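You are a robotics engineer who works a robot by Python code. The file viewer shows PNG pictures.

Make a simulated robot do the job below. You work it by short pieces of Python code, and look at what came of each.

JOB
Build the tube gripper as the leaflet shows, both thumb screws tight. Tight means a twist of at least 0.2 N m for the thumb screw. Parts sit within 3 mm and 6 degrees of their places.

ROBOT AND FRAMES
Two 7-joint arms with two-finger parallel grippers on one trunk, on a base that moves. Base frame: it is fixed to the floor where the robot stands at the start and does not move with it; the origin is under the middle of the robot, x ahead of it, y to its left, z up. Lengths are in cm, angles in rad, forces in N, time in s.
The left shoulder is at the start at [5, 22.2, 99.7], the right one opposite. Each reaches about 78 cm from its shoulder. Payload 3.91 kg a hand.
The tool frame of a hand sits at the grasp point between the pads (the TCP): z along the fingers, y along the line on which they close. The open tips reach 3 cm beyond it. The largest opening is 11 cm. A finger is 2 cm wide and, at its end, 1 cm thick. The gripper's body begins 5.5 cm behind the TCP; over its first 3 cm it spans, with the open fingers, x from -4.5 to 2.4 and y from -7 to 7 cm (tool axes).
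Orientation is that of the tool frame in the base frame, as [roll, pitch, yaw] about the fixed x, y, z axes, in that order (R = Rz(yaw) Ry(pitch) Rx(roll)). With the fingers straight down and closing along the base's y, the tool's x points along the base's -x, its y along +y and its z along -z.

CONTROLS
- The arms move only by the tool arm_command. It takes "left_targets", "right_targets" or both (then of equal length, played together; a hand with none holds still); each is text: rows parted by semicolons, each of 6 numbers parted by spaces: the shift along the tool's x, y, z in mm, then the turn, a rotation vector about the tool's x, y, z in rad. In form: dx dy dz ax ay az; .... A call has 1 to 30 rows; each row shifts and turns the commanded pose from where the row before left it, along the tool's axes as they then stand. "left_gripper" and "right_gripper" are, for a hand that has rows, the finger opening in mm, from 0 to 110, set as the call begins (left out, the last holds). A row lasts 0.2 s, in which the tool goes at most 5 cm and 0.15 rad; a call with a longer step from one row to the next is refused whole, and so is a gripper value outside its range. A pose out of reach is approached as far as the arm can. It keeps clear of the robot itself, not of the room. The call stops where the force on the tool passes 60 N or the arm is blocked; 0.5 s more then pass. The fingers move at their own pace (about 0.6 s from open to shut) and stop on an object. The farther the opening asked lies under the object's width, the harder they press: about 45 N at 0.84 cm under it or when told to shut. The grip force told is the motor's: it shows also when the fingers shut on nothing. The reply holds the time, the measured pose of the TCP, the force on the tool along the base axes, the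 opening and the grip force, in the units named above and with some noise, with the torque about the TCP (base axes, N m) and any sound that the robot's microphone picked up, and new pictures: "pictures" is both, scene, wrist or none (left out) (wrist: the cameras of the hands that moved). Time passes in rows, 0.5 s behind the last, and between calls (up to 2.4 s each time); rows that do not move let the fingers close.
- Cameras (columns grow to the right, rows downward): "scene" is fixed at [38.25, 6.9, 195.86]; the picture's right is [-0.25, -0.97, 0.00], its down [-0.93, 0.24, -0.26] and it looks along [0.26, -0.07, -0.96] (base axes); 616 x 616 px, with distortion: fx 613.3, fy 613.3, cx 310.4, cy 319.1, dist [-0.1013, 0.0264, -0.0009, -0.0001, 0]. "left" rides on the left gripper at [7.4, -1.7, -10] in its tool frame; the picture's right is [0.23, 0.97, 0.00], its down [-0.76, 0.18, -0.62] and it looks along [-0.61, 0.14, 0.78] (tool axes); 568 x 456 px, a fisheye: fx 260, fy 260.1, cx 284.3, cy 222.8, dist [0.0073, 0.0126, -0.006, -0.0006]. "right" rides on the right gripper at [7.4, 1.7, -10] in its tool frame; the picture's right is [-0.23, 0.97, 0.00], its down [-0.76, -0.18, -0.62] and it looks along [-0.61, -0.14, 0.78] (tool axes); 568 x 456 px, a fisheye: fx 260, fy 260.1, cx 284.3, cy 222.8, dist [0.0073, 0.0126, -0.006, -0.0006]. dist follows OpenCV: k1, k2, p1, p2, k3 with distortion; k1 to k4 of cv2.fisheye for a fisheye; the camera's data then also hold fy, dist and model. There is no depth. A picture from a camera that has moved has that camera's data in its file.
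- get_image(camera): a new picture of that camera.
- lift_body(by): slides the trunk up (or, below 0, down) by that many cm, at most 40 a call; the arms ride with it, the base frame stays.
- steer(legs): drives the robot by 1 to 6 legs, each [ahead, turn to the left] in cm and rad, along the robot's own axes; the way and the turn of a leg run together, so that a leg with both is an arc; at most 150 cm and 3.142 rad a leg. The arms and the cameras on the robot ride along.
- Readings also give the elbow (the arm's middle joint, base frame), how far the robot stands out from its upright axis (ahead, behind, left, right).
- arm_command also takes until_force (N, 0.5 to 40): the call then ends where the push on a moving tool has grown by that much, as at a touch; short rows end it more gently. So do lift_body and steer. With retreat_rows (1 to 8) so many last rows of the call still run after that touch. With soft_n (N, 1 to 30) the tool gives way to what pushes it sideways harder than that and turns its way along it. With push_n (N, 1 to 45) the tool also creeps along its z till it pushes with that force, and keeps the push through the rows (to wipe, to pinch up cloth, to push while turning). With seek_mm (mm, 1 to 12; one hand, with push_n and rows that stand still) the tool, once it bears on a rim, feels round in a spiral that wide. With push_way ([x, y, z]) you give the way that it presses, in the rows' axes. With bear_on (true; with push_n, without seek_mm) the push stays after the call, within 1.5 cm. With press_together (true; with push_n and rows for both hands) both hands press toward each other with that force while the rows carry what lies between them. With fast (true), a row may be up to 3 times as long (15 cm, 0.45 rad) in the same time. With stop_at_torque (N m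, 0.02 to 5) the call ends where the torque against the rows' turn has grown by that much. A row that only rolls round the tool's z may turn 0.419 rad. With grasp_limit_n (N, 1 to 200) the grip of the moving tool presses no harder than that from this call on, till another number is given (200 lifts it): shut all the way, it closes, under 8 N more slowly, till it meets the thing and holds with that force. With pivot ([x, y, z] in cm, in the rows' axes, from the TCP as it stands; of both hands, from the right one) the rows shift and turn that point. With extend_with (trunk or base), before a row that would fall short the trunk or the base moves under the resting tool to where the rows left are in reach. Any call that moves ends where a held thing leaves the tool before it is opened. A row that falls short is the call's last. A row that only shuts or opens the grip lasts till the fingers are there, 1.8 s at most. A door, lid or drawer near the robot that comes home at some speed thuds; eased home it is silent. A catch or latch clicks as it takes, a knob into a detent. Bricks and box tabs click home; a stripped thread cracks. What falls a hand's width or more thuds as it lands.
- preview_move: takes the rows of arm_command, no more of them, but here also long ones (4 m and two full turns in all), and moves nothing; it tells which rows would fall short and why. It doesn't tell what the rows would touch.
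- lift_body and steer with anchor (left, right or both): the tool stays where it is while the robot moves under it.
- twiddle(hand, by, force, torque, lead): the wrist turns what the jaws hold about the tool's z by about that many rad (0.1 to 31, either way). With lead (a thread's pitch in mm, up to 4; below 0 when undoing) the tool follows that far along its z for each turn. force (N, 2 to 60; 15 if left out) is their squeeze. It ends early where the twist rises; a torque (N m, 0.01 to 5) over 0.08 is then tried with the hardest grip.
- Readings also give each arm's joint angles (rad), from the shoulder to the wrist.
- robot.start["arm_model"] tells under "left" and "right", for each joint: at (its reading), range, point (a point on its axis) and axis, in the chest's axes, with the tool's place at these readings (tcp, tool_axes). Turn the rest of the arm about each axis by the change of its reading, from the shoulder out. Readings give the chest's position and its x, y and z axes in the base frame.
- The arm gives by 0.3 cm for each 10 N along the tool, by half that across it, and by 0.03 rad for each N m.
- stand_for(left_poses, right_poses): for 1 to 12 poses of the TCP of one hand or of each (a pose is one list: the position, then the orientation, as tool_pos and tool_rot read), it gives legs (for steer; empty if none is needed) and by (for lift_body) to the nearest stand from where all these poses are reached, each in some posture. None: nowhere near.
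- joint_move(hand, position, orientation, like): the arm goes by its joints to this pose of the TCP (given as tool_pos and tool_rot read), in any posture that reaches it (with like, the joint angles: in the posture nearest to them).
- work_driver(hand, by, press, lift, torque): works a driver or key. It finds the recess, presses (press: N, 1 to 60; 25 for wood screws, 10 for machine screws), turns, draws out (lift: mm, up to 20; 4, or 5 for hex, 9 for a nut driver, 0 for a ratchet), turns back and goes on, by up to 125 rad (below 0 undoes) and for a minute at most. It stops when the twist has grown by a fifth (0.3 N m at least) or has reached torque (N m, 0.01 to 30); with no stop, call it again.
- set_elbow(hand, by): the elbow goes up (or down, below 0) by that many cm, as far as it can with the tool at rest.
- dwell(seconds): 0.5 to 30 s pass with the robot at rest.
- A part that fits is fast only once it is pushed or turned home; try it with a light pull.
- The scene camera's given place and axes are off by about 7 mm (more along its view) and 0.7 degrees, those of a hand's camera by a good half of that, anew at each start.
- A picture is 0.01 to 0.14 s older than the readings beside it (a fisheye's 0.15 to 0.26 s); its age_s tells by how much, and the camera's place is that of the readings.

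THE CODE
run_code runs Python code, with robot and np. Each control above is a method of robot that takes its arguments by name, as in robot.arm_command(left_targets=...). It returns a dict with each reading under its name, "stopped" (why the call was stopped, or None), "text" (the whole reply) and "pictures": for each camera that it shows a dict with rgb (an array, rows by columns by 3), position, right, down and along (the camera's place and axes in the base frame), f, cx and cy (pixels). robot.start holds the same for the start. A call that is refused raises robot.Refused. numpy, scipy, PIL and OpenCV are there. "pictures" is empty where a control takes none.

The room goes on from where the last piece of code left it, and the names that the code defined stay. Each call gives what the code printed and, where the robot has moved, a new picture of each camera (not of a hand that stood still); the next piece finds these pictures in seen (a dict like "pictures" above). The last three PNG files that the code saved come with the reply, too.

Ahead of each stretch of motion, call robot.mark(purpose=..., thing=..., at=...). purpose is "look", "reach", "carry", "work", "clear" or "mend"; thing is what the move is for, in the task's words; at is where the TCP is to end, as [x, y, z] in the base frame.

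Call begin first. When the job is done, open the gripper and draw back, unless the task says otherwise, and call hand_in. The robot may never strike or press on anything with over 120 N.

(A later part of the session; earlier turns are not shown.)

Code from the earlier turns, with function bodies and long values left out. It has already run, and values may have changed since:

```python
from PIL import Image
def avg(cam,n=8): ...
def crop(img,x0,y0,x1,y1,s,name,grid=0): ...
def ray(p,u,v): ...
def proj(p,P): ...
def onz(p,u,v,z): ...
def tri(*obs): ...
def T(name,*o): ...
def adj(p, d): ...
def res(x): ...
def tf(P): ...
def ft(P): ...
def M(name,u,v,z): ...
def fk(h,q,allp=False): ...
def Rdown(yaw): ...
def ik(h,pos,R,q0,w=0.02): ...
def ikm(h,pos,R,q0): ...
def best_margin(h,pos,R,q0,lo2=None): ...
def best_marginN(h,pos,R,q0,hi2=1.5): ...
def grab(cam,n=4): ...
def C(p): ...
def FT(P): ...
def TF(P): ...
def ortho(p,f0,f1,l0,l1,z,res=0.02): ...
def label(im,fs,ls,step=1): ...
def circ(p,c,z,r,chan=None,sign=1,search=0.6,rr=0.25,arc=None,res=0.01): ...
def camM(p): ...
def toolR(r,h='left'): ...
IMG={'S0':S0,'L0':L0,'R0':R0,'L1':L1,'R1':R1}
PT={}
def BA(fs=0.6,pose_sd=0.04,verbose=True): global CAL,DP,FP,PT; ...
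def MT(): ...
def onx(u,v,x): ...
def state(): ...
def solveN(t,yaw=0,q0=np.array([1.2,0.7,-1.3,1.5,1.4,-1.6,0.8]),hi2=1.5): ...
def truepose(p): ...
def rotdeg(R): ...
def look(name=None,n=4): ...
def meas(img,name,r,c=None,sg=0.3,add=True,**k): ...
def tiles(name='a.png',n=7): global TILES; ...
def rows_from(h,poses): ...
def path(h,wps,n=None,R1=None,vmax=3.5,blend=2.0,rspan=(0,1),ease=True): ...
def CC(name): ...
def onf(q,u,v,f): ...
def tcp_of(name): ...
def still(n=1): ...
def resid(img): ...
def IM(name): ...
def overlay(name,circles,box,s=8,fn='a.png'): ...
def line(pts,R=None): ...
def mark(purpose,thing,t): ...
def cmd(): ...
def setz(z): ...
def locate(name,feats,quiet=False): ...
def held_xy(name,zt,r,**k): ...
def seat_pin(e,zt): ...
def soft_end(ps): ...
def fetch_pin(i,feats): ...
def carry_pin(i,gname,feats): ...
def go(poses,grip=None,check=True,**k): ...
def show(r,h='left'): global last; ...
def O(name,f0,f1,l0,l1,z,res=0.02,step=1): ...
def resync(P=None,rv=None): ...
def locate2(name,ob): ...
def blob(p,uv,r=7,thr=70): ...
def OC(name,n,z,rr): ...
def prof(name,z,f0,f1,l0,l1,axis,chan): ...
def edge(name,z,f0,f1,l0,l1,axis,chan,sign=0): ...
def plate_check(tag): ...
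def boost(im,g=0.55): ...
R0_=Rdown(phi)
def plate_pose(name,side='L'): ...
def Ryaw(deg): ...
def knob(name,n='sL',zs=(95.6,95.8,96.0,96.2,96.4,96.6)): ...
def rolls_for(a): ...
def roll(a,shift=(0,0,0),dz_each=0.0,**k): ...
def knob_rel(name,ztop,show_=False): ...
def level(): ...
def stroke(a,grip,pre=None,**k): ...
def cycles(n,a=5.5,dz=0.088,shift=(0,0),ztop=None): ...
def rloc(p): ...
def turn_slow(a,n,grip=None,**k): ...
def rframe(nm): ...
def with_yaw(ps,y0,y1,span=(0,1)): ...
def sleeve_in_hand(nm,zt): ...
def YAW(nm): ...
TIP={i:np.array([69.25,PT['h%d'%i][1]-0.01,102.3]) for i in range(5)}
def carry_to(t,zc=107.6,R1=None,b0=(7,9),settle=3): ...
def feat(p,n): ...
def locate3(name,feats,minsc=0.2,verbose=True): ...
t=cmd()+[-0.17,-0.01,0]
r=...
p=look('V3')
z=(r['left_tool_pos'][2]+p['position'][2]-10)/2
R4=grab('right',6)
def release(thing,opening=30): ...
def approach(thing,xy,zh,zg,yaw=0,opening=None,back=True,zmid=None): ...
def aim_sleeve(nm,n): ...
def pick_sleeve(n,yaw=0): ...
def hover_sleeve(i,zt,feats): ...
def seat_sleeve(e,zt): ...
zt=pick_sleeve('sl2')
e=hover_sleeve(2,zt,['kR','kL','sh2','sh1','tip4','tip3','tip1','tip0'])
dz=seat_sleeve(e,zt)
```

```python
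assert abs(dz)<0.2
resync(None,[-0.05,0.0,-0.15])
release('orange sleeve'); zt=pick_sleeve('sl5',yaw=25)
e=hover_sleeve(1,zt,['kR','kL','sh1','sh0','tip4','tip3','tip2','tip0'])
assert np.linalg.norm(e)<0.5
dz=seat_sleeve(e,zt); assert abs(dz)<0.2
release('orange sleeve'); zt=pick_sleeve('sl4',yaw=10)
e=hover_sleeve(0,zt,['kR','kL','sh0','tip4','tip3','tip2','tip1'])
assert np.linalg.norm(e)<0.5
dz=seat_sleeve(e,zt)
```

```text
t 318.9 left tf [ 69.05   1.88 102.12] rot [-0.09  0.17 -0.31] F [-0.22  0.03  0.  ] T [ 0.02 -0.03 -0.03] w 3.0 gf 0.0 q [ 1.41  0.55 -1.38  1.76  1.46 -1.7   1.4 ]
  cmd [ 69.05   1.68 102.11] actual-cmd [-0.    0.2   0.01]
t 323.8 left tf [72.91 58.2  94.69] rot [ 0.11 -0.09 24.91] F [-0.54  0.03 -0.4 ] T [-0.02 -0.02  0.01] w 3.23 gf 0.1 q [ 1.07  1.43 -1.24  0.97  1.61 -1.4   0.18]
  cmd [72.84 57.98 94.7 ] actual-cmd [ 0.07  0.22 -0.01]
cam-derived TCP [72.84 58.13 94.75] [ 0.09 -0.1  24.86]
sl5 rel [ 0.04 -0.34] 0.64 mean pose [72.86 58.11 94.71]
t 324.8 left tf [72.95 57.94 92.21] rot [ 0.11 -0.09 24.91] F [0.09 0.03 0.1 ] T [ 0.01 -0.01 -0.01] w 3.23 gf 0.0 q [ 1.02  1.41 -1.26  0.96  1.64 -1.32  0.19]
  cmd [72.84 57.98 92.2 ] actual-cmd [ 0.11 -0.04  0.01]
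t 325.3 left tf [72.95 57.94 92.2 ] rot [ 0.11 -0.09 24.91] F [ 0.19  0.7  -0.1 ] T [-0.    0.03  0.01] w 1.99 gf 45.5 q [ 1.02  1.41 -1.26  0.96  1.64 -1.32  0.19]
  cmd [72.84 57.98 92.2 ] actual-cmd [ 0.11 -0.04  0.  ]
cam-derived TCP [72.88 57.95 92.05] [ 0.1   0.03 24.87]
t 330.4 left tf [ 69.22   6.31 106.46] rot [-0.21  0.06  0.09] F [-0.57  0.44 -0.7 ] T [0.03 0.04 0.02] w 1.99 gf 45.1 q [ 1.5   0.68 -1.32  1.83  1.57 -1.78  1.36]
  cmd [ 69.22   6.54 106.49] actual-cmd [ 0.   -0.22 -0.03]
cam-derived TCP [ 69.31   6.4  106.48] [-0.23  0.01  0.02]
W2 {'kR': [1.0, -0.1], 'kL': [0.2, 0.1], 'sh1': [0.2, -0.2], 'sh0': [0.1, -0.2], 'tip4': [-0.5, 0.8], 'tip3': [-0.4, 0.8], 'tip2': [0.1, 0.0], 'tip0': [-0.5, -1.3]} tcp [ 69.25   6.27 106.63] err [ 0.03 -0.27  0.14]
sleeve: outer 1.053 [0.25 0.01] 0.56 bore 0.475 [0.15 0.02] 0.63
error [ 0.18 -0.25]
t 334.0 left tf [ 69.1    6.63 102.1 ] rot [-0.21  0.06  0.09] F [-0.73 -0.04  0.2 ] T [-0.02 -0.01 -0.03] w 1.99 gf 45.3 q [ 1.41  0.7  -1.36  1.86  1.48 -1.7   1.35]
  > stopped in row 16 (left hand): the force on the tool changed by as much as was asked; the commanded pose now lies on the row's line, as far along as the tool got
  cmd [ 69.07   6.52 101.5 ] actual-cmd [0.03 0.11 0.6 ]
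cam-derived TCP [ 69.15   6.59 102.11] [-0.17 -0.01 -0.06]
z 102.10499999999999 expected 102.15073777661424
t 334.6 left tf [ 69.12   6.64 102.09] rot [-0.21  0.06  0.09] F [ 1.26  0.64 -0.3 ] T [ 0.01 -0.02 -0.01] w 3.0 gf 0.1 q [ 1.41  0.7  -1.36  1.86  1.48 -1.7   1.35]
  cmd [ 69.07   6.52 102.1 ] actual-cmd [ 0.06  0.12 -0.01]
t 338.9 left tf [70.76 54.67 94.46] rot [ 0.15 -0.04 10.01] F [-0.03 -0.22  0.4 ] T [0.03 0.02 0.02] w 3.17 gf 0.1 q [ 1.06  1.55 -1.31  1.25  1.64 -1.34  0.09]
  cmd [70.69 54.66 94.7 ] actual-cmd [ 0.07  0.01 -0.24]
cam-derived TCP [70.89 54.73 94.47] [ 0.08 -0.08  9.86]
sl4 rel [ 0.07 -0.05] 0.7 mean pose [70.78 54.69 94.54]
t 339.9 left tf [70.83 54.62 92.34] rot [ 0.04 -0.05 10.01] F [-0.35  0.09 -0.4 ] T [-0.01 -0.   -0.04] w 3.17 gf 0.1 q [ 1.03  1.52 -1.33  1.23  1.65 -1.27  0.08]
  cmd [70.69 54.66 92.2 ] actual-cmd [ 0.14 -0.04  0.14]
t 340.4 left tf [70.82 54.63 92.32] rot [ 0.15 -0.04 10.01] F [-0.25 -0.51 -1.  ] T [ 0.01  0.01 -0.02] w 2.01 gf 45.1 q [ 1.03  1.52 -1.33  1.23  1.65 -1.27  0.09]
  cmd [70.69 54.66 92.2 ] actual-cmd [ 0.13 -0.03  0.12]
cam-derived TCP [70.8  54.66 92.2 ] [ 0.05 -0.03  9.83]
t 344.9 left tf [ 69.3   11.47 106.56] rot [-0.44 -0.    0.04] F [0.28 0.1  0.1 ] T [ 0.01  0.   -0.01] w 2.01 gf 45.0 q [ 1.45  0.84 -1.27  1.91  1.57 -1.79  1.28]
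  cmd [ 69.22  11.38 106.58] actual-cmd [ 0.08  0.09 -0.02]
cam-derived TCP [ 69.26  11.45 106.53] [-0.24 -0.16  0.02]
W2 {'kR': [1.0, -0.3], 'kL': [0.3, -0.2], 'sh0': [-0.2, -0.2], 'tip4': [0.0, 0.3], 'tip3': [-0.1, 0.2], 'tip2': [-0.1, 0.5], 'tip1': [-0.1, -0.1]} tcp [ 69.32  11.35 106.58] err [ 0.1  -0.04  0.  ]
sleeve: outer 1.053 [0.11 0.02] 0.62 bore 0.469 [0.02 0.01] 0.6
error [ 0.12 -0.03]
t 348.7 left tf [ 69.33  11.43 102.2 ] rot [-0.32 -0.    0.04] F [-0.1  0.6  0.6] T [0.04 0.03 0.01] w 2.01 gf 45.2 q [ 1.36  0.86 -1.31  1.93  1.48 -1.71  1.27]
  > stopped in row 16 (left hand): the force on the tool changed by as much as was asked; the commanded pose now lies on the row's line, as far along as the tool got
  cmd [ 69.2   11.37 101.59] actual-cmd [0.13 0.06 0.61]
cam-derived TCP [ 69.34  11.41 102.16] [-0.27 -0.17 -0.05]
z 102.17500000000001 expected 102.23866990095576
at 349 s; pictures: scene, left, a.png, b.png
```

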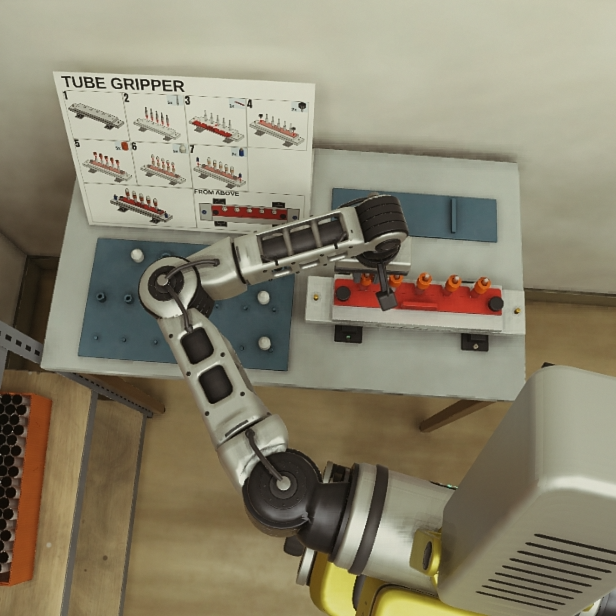

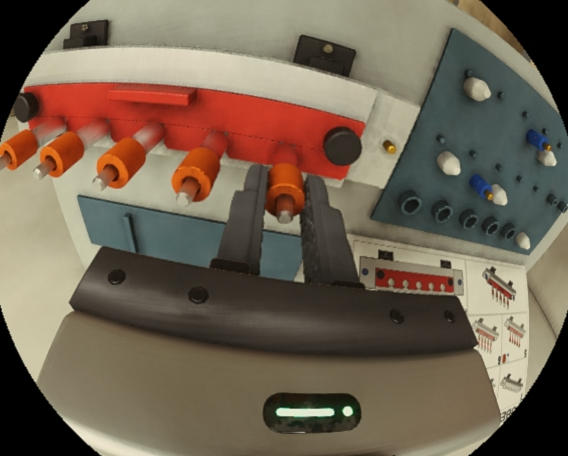

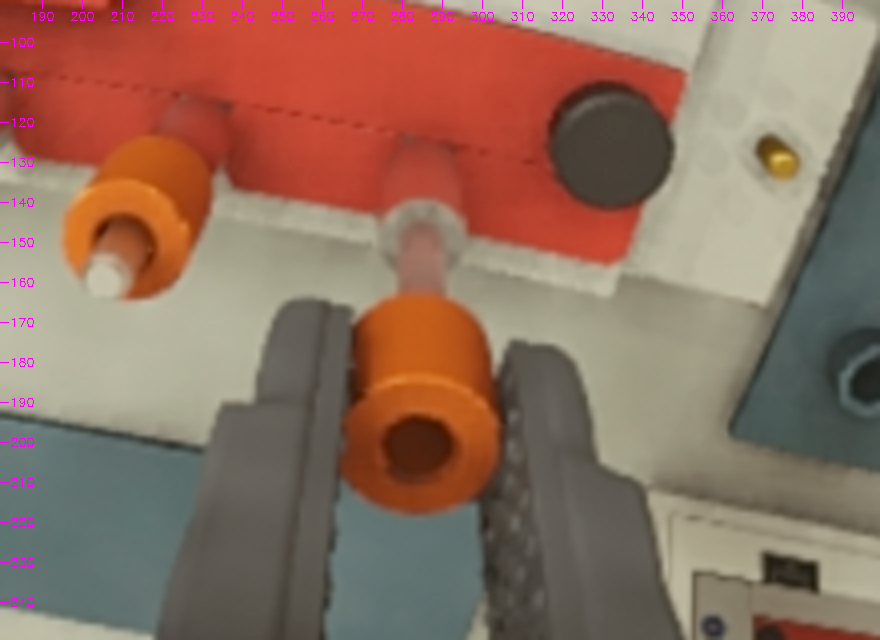

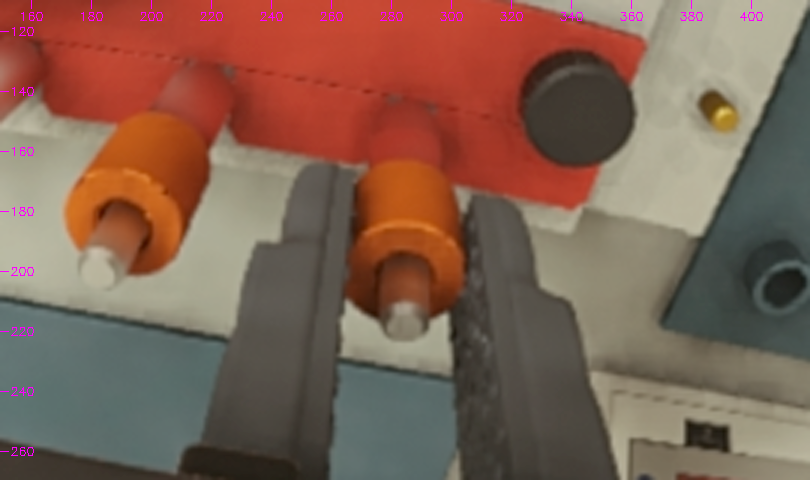

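```python
ims=[]
for nm,box in (('V0',(415,150,470,205)),('V1',(435,172,490,227)),('T0',(112,52,167,107)),('T1',(60,155,115,210)),('U1',(45,47,100,102)),('L4',(437,120,492,175))):
    ims.append(boost(crop(IMG[nm],*box,8,'a.png',10),0.75))
ims2=[]
for nm,box in (('V0',(375,130,430,185)),('V1',(392,148,447,203)),('T0',(42,38,97,93)),('L4',(398,103,453,158)),('V0',(262,215,317,270)),('V1',(172,78,227,133))):
    ims2.append(boost(crop(IMG[nm],*box,8,'a.png',10),0.75))
Image.fromarray(np.vstack([np.hstack(ims[:3]),np.hstack(ims[3:])])).save('a.png'); Image.fromarray(np.vstack([np.hstack(ims2[:3]),np.hstack(ims2[3:])])).save('b.png')
```

```text
at 349 s; pictures: a.png, b.png
```

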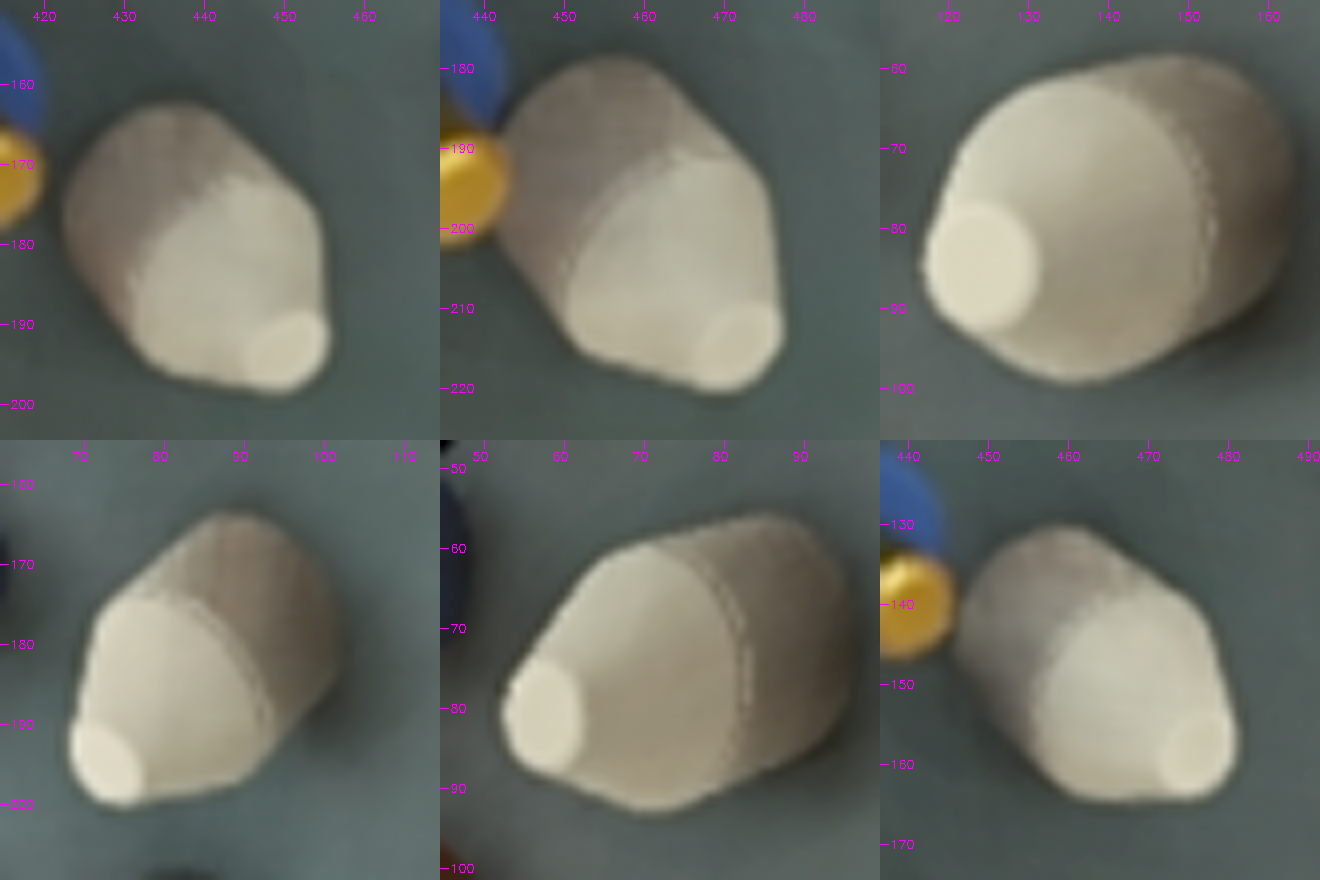

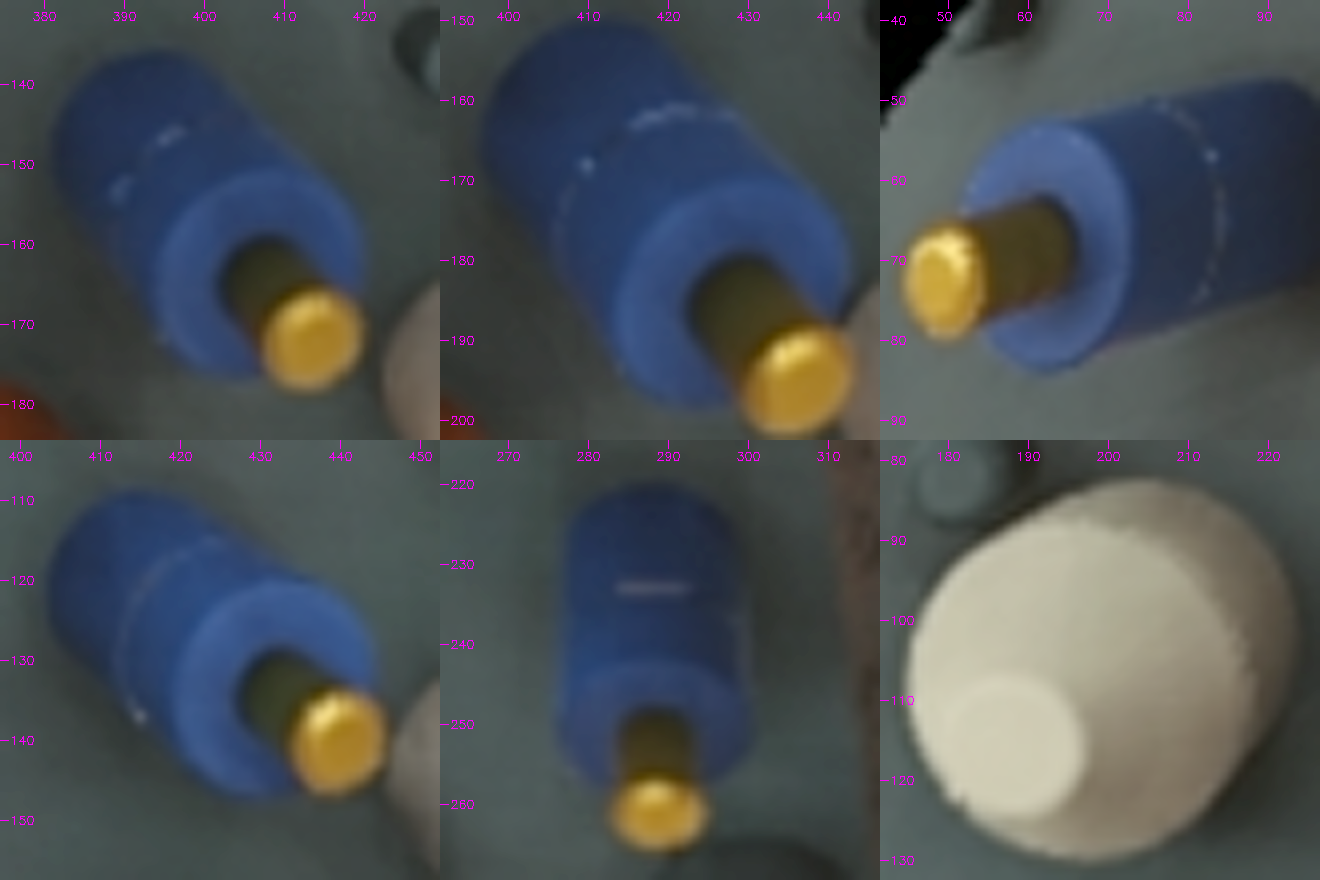

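```python
def tri2(*o):
    X,e=tri(*[(CC(k),u,v) for k,u,v in o]); return TF(X),np.round(e,2)
c4,e=tri2(('V0',450.3,193.5),('V1',471.8,214.8),('T0',124.2,84.7),('U1',57.5,80.7)); print('cap top',c4,e)
b2,e=tri2(('V0',413.6,171.8),('V1',436.2,195.2),('T0',49.5,72.8)); print('blue top',b2,e)
def z_on_cyl(k,u,v,c,r):
    o,d=ray(CC(k),u,v); o=TF(o); d=TF(d); a=d[:2]@d[:2]; b=2*d[:2]@(o[:2]-c[:2]); cc=(o[:2]-c[:2])@(o[:2]-c[:2])-r*r; s_=(-b-np.sqrt(b*b-4*a*cc))/(2*a); return round(float(o[2]+s_*d[2]),2)
for rr in (1.0,1.06): print(rr,'junction',z_on_cyl('T0',153,79,c4,rr),z_on_cyl('U1',83,76,c4,rr),'base',z_on_cyl('T0',164,76,c4,rr),z_on_cyl('U1',96.5,73,c4,rr),z_on_cyl('V0',427,166.5,c4,rr))
print('junction circle',circ(IM('V1'),(59.3,27.95),89.7,1.05,sign=-1,search=0.5,rr=0.1,arc=(-80,0)))
for rr in (0.8,): print('blue: top edge',z_on_cyl('T0',72.8,66.5,b2,rr),z_on_cyl('V1',419,175,b2,rr),'seam',z_on_cyl('T0',84,64,b2,rr),'base',z_on_cyl('V1',402,156,b2,rr),z_on_cyl('V0',386.5,140,b2,rr))
print('blue top face',circ(IM('V1'),b2[:2],90.9,0.8,chan=[-1,0,1.5],sign=-1,search=0.3,rr=0.15,arc=(-60,30)))
CAPS={'c1':(59.2,28.0),'c2':(67.7,29.0),'c3':(68.95,39.3),'c4':(60.9,44.7),'c5':(74.1,53.3)}
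for n,xy in CAPS.items():
    res_=[]
    for k in ('L2','L3','L4','G3','G1','T0','V0','V1','W1'):
        if k not in DP: continue
        uv=proj(CC(k),FT([*xy,c4[2]]))
        if 30<uv[0]<520 and 20<uv[1]<215 and not(k[0] in 'LGTVW' and 190<uv[0]<375 and uv[1]>150):
            x,sc,_=circ(IM(k),xy,c4[2],0.42,sign=-1,search=0.4,rr=0.1); res_.append((k,np.round(x,2).tolist(),round(sc,2)))
    print(n,res_)
Image.fromarray(np.hstack([O(k,64,70.5,l-3,l+3,93.5,0.015) for k,l in (('L4',19.5),('T6',19.5),('T7',19.5))])).save('a.png')
Image.fromarray(np.hstack([O(k,64,70.5,l-3,l+3,93.5,0.015) for k,l in (('L6',-16.1),('U3',-16.1),('U8',-16.1))])).save('b.png')
```

```text
cap top [60.95 44.75 91.2 ] [0.04 0.02 0.01 0.01]
blue top [60.   40.31 92.14] [0.04 0.04 0.02]
1.0 junction 89.88 89.91 base 88.43 88.49 88.49
1.06 junction 90.0 89.98 base 88.56 88.57 88.56
junction circle (array([59.29, 27.98,  1.1 ]), 0.7746285200119019, array([196.08, 108.65]))
blue: top edge 91.04 90.93 seam 90.04 base 88.56 88.69
blue top face (array([60.27, 40.29,  0.68]), 0.4782120883464813, array([424.07, 187.06]))
c1 [('V0', [59.28, 28.12, 0.41], 0.36), ('V1', [59.22, 28.01, 0.44], 0.48)]
c2 [('L2', [67.75, 29.03, 0.42], 0.28), ('L3', [67.75, 29.04, 0.42], 0.3), ('L4', [67.75, 29.06, 0.42], 0.38), ('G3', [67.73, 29.02, 0.42], 0.41), ('G1', [67.77, 29.02, 0.43], 0.6)]
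c3 [('L2', [68.94, 39.35, 0.43], 0.37), ('L3', [68.93, 39.35, 0.45], 0.41), ('L4', [68.94, 39.38, 0.44], 0.48), ('G3', [68.96, 39.35, 0.43], 0.51), ('G1', [68.97, 39.36, 0.41], 0.43), ('T0', [69.03, 39.22, 0.45], 0.58), ('W1', [68.99, 39.26, 0.43], 0.66)]
c4 [('L2', [60.89, 44.78, 0.45], 0.38), ('L3', [60.93, 44.81, 0.43], 0.5), ('T0', [60.95, 44.72, 0.43], 0.61), ('V0', [60.98, 44.81, 0.43], 0.48), ('V1', [60.95, 44.72, 0.45], 0.48)]
c5 [('L2', [74.32, 53.35, 0.46], 0.35), ('L3', [74.32, 53.39, 0.45], 0.47), ('G1', [74.32, 53.36, 0.44], 0.45)]
at 349 s; pictures: a.png, b.png
```

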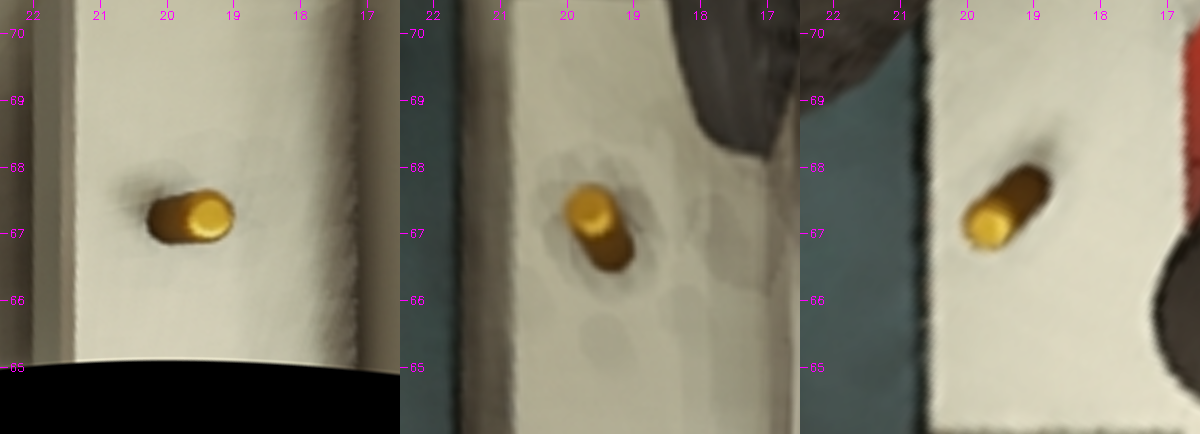

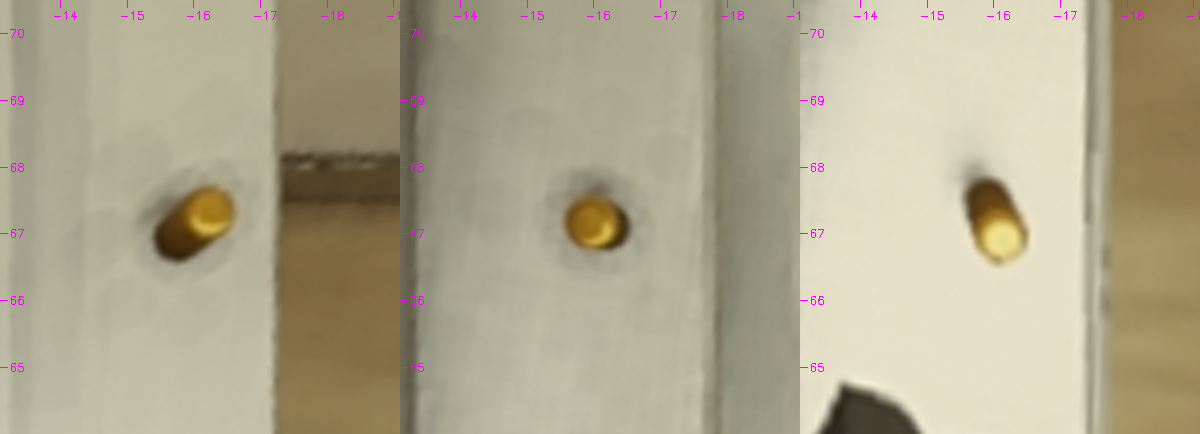

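```python
for n,xy in {'c1':(59.25,28.04),'c2':(67.75,29.04),'c3':(68.96,39.34),'c4':(60.95,44.75),'c5':(74.32,53.37)}.items(): PT[n]=np.array([*xy,91.2])
PT['b1']=np.array([68.70,34.88,92.14]); PT['b2']=np.array([60.0,40.31,92.14])
_feat=feat
def feat(p,n):
    c=PT[n]
    if n[0]=='c': return circ(p,c[:2],c[2],0.43,sign=-1,search=0.42,rr=0.08)
    if n in('b1','b2','stL','stR'): return circ(p,c[:2],c[2]-0.05,0.35,chan=[1,0.5,-1.5],sign=-1,search=0.42,rr=0.1)
    return _feat(p,n)
def meanz(nm):
    p=IMG[nm]; DP[nm]=np.zeros(6); P,R=tcp_of(nm); Pm=(P+TF(last['left_tool_pos'])+cmd())/3
    DP[nm]=np.r_[camM(p).T@FT([0,0,Pm[2]-P[2]]),0,0,0]; return tcp_of(nm)[0]
def pick_cap(n,others,yaw=0):
    approach('white cap',PT[n][:2],94.9,91.9,yaw,opening=32)
    look('X0'); P=meanz('X0')
    x,sc,uv=circ(IM('X0'),PT[n][:2],91.2,0.43,sign=-1,search=0.7,rr=0.08); d=x[:2]-P[:2]; print(n,'rel',d,round(sc,2))
    Image.fromarray(boost(crop(IMG['X0'],200,110,370,250,4,'c.png',10),0.8)).save('c.png')
    assert sc>0.15 and np.linalg.norm(d)<0.7
    resync([*(PT[n][:2]-d),P[2]])
    go(path('left',[(*PT[n][:2],91.92)],n=3))
    r=go(still(),grip=0); assert 1.85<r['left_grip_width']<2.3
    look('X1'); z=meanz('X1')[2]
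    if others: z=(z+locate3('X1',others,verbose=False)[2])/2
    print('grip z',z); return z-91.2
def hover_cap(i,zt,feats):
    t=np.array([TIP[i][0]-0.08,TIP[i][1]+0.08,102.3+0.6+zt+2.6]); mark('carry','white cap',[*t[:2],103.5+zt])
    carry_to(t,zc=t[2]+0.9,R1=R0_,b0=(11,14))
    p=look('X2'); P=locate3('X2',feats,verbose=False)
    x,o,sc=held_xy('X2',zt,0.43,sign=-1,search=0.4,rr=0.08); x2,o2,sc2=held_xy('X2',zt+2.6,1.08,chan=[0,0.3,1],sign=-1,search=0.4,rr=0.01,arc=(125,235)); print('cap top',o,round(sc,2),'base',o2,round(sc2,2))
    Image.fromarray(boost(crop(p,180,90,400,250,5,'a.png',10),0.8)).save('a.png')
    resync(P); return P,o,o2
resync(None,[-0.3,-0.1,0.0])
release('orange sleeve'); zt=pick_cap('c2',['c1','c4','b2'])
P,o,o2=hover_cap(4,zt,['kR','kL','tip3','tip2','tip1','tip0'])
```

```text
t 349.2 left tf [ 69.33  11.43 102.2 ] rot [-0.32 -0.    0.04] F [-0.32  0.31 -0.6 ] T [-0.02  0.02 -0.07] w 3.02 gf 0.2 q [ 1.36  0.86 -1.31  1.93  1.48 -1.71  1.27]
  cmd [ 69.2   11.37 102.18] actual-cmd [0.13 0.06 0.02]
t 351.5 left tf [67.95 29.1  95.01] rot [0.09 0.17 0.09] F [ 0.48 -0.47 -0.1 ] T [-0.04  0.01  0.01] w 3.21 gf 0.1 q [ 1.12  1.38 -1.31  1.98  1.42 -1.44  0.82]
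  cmd [67.75 29.04 94.9 ] actual-cmd [0.2  0.06 0.11]
cam-derived TCP [67.98 29.24 95.07] [0.15 0.29 0.02]
c2 rel [-0.18 -0.21] 0.42
t 352.6 left tf [67.57 29.11 91.93] rot [0.09 0.29 0.09] F [ 0.76  0.26 -0.1 ] T [-0.01 -0.    0.01] w 3.21 gf 0.1 q [ 1.06  1.36 -1.35  1.96  1.37 -1.36  0.83]
  cmd [67.75 29.04 91.92] actual-cmd [-0.18  0.07  0.01]
t 353.1 left tf [67.55 29.1  91.91] rot [0.09 0.29 0.09] F [ 0.95 -0.63 -0.1 ] T [-0.   -0.02  0.01] w 1.95 gf 44.8 q [ 1.06  1.36 -1.35  1.96  1.37 -1.36  0.83]
  cmd [67.75 29.04 91.92] actual-cmd [-0.2   0.06 -0.01]
cam-derived TCP [67.63 29.   91.86] [ 0.11  0.12 -0.02]
X1 {'c1': [-0.0, -0.1], 'c4': [-0.1, -0.1], 'b2': [0.0, 0.1]} tcp [67.56 28.88 91.87] err [-0.19 -0.16 -0.05]
grip z 91.88377213064074
t 357.2 left tf [ 69.01  -8.17 106.  ] rot [0.09 0.17 0.09] F [-0.07  1.14  0.4 ] T [-0.01  0.02 -0.03] w 1.95 gf 45.4 q [ 1.52  0.21 -1.38  1.45  1.5  -1.74  1.45]
  cmd [ 69.17  -7.91 106.18] actual-cmd [-0.16 -0.26 -0.18]
cam-derived TCP [ 69.08  -8.12 105.96] [ 0.11  0.13 -0.02]
X2 {'kR': [-0.1, -0.4], 'kL': [-0.5, -0.1], 'tip3': [0.2, -0.2], 'tip2': [0.1, 0.2], 'tip1': [-0.3, 1.1], 'tip0': [0.1, 0.0]} tcp [ 69.09  -8.23 106.08] err [-0.08 -0.31 -0.11]
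cap top [0.23 0.02] 0.46 base [0.23 0.01] 0.83
at 357 s; pictures: scene, left, c.png, a.png
```

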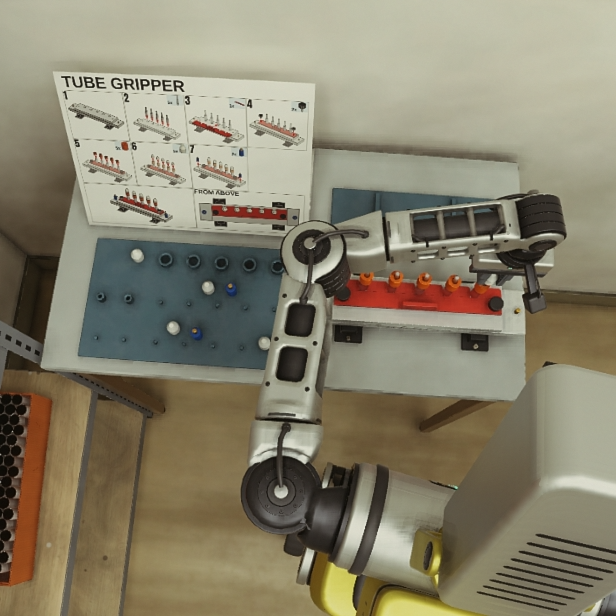

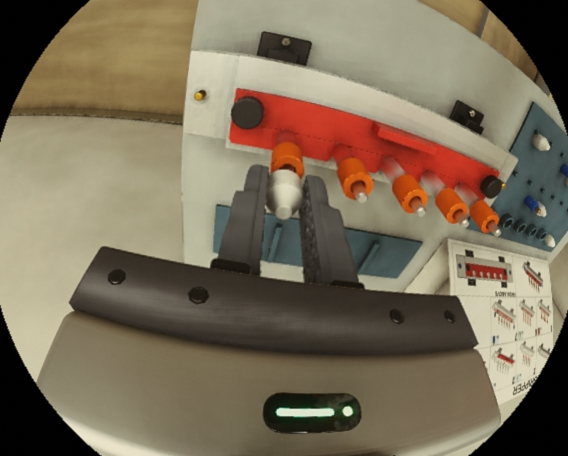

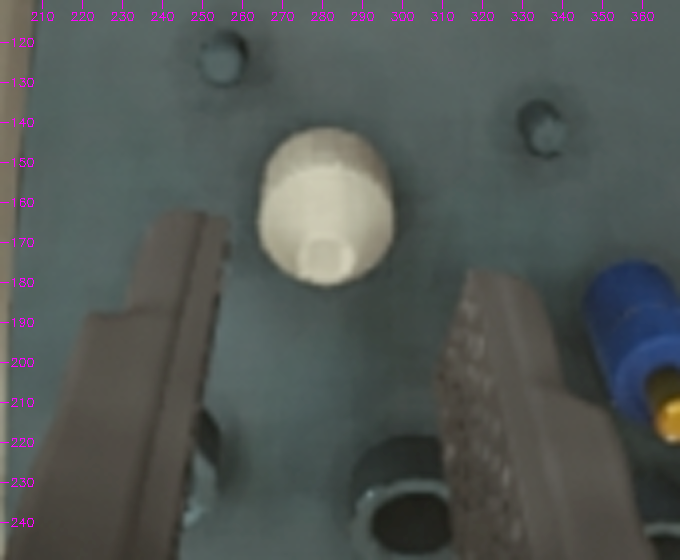

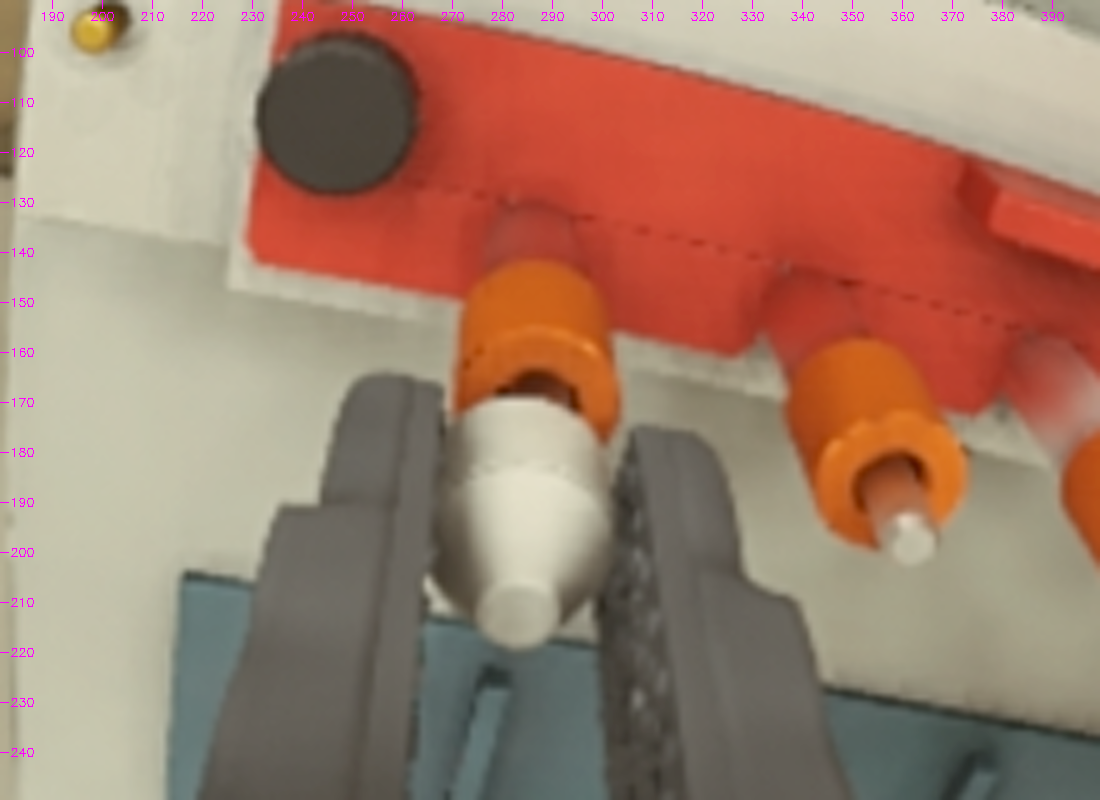

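```python
e=P[:2]+(o+o2)/2-TIP[4][:2]; t=cmd()-[*e,0]; zs=103.48+zt; print(e,zs)
r=go(line([(t[0],t[1],zs+dz) for dz in (1.8,1.6,1.4,1.2,1.0,0.75,0.5,0.25,0.05,-0.15,-0.3,-0.45,-0.6)]),until_force=8)
p=look('X3'); z=(r['left_tool_pos'][2]+p['position'][2]-10)/2; setz(z); print('z',z,'expected',zs)
Image.fromarray(boost(crop(p,200,110,400,260,5,'a.png',10),0.8)).save('a.png')
R4=grab('right',6); crop(R4,350,110,430,170,12,'b.png',5);
```

```text
[ 0.07 -0.22] 104.16377213064074
t 360.1 left tf [ 69.01  -7.8  104.21] rot [0.09 0.17 0.09] F [ 1.2  -0.44  0.9 ] T [-0.    0.01  0.  ] w 1.95 gf 44.8 q [ 1.49  0.22 -1.4   1.47  1.48 -1.72  1.45]
  > heard: snap
  > stopped in row 12 (left hand): the force on the tool changed by as much as was asked; the commanded pose now lies on the row's line, as far along as the tool got
  cmd [ 69.02  -8.01 103.56] actual-cmd [-0.01  0.2   0.65]
cam-derived TCP [ 69.01  -7.86 104.27] [0.12 0.24 0.06]
z 104.255 expected 104.16377213064074
at 360 s; pictures: scene, left, a.png, b.png
```

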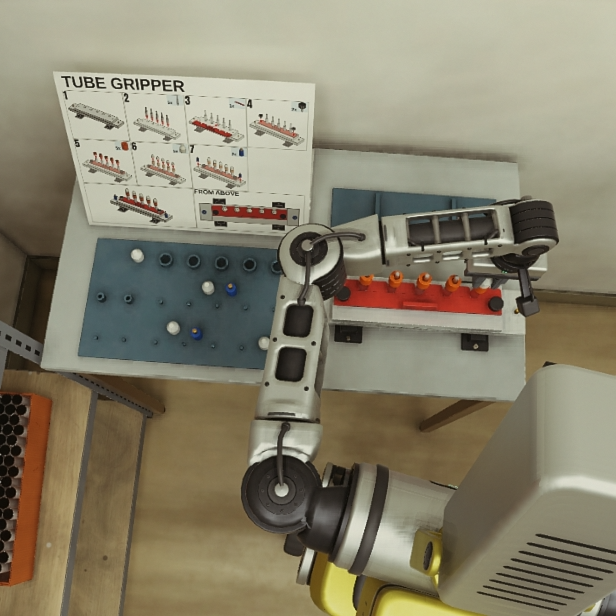

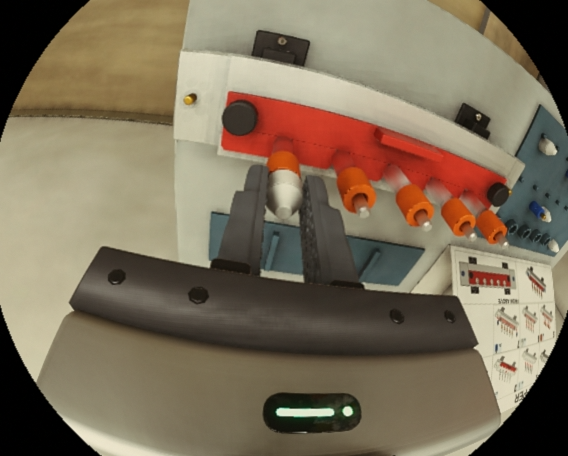

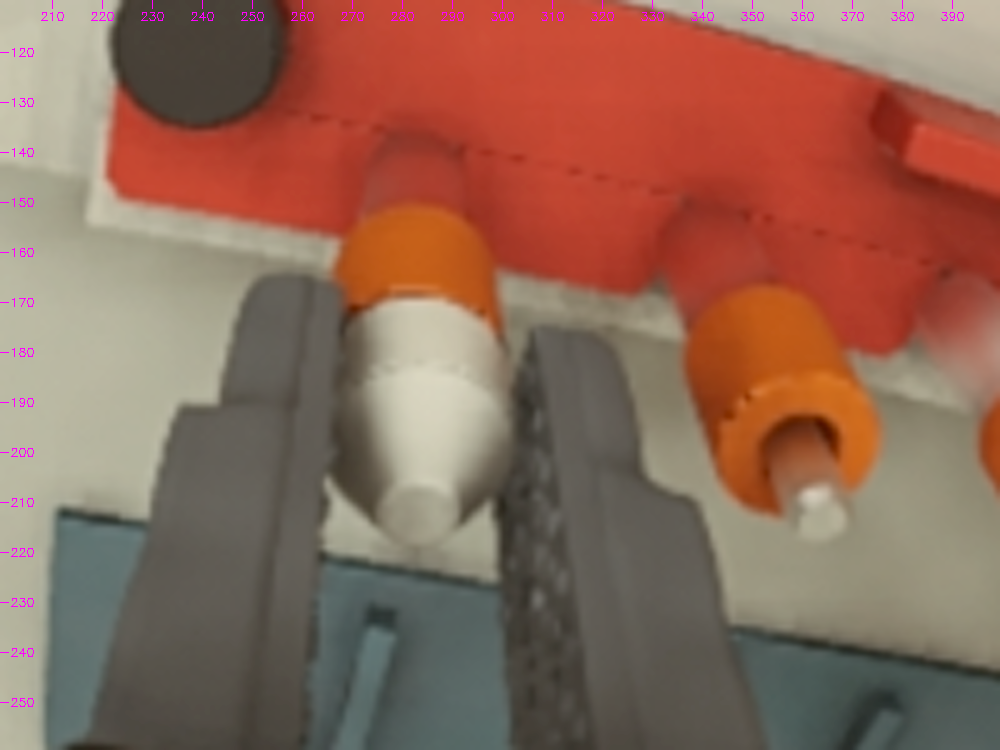

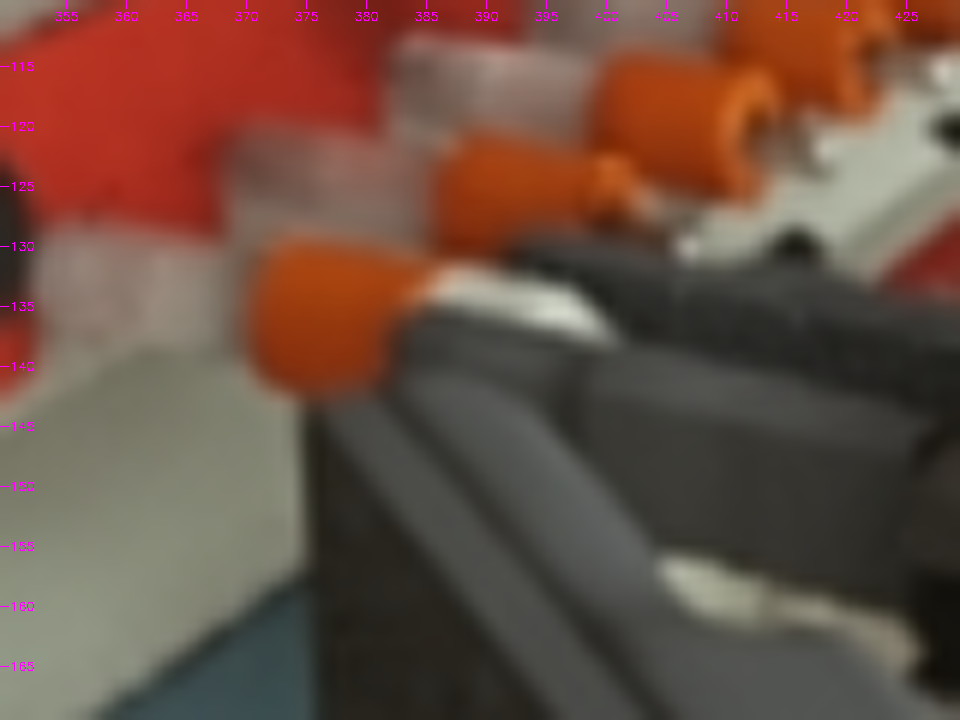

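```python
import inspect
print(cmd())
print(PT)
```

```text
[ 69.02  -8.01 104.25]
{'tcR': array([ 52.47, -19.15,  87.67]), 'tcL': array([52.62, 68.57, 87.67]), 'boltR': array([61.43, -9.8 , 88.83]), 'boltL': array([61.42, 13.31, 88.83]), 'sR': array([ 67.42, -11.5 ,  94.18]), 'h4': array([69.23, -7.98, 94.18]), 'h3': array([69.23, -3.14, 94.18]), 'h2': array([69.23,  1.71, 94.18]), 'mc': array([54.81, 61.67, 88.44]), 'sl1': array([63.  , 33.21, 90.88]), 'sl2': array([60.72, 54.47, 90.88]), 'ph': array([ 85.9 , -11.51,  90.1 ]), 'st': array([ 67.28, -16.05,  93.47]), 'n1': array([58.24, 58.74, 88.9 ]), 'n2': array([58.21, 53.59, 88.9 ]), 'n3': array([58.2, 47.8, 88.9]), 'n4': array([58.2 , 42.61, 88.9 ]), 'n5': array([58.13, 37.38, 88.9 ]), 'n6': array([58.2 , 32.19, 88.9 ]), 'h0': array([69.24, 11.39, 94.18]), 'h1': array([69.24,  6.55, 94.18]), 'sL': array([67.45, 14.92, 94.18]), 'sl3': array([63.63, 40.05, 90.88]), 'sl4': array([70.69, 54.66, 90.88]), 'sl5': array([72.84, 57.98, 90.88]), 'bl1': array([68.67, 34.93, 92.12]), 'bl2': array([59.97, 40.29, 92.12]), 'pt4': array([73.8 , 26.93, 98.16]), 'pt2': array([73.77, 37.35, 98.16]), 'pt1': array([73.7 , 42.56, 98.16]), 'pt0': array([73.73, 47.77, 98.16]), 'ps4': array([73.73, 26.93, 94.62]), 'ps2': array([73.73, 37.34, 94.62]), 'ps1': array([73.72, 42.54, 94.62]), 'ps0': array([73.7 , 47.79, 94.62]), 'th1': array([65.73, 53.7 , 91.6 ]), 'th2': array([65.74, 59.02, 91.6 ]), 'ph0': array([85.93, 14.89, 90.1 ]), 'ps3': array([73.73, 32.14, 94.62]), 'pt3': array([73.82, 32.15, 98.16]), 'tip0': array([ 69.25,  11.38, 102.3 ]), 'sh0': array([69.24, 11.39, 98.62]), 'tip1': array([ 69.25,   6.54, 102.3 ]), 'sh1': array([69.24,  6.55, 98.62]), 'tip2': array([ 69.25,   1.7 , 102.3 ]), 'sh2': array([69.24,  1.71, 98.62]), 'tip3':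 array([ 69.25,  -3.15, 102.3 ]), 'sh3': array([69.24, -3.14, 98.62]), 'tip4': array([ 69.25,  -7.99, 102.3 ]), 'sh4': array([69.24, -7.98, 98.62]), 'kL': array([67.45, 14.92, 96.25]), 'kR': array([ 67.42, -11.5 ,  96.25]), 'c1': array([59.25, 28.04, 91.2 ]), 'c2': array([67.75, 29.04, 91.2 ]), 'c3': array([68.96, 39.34, 91.2 ]), 'c4': array([60.95, 44.75, 91.2 ]), 'c5': array([74.32, 53.37, 91.2 ]), 'b1': array([68.7 , 34.88, 92.14]), 'b2': array([60.  , 40.31, 92.14])}
at 360 s; pictures: none, as the robot has not moved
```

```python
ps=grab('scene',4); IMG['S9']=ps
Image.fromarray(ps['rgb']).resize((1232,1232),Image.LANCZOS).save('s.png')
pl=grab('left',4); Image.fromarray(pl['rgb']).resize((1136,912),Image.LANCZOS).save('l.png')
pr=grab('right',4); Image.fromarray(pr['rgb']).resize((1136,912),Image.LANCZOS).save('r.png')
for n in ('c1','c3','c4','c5','b1','b2'):
    print(n, proj(C(ps),FT(PT[n])).round(1)*2)
```

```text
c1 [527.6 681.2]
c3 [412.4 568. ]
c4 [341.6 649.6]
c5 [268.4 503.2]
b1 [460.  570.6]
b2 [388.  660.6]
at 360 s; pictures: s.png, l.png, r.png
```

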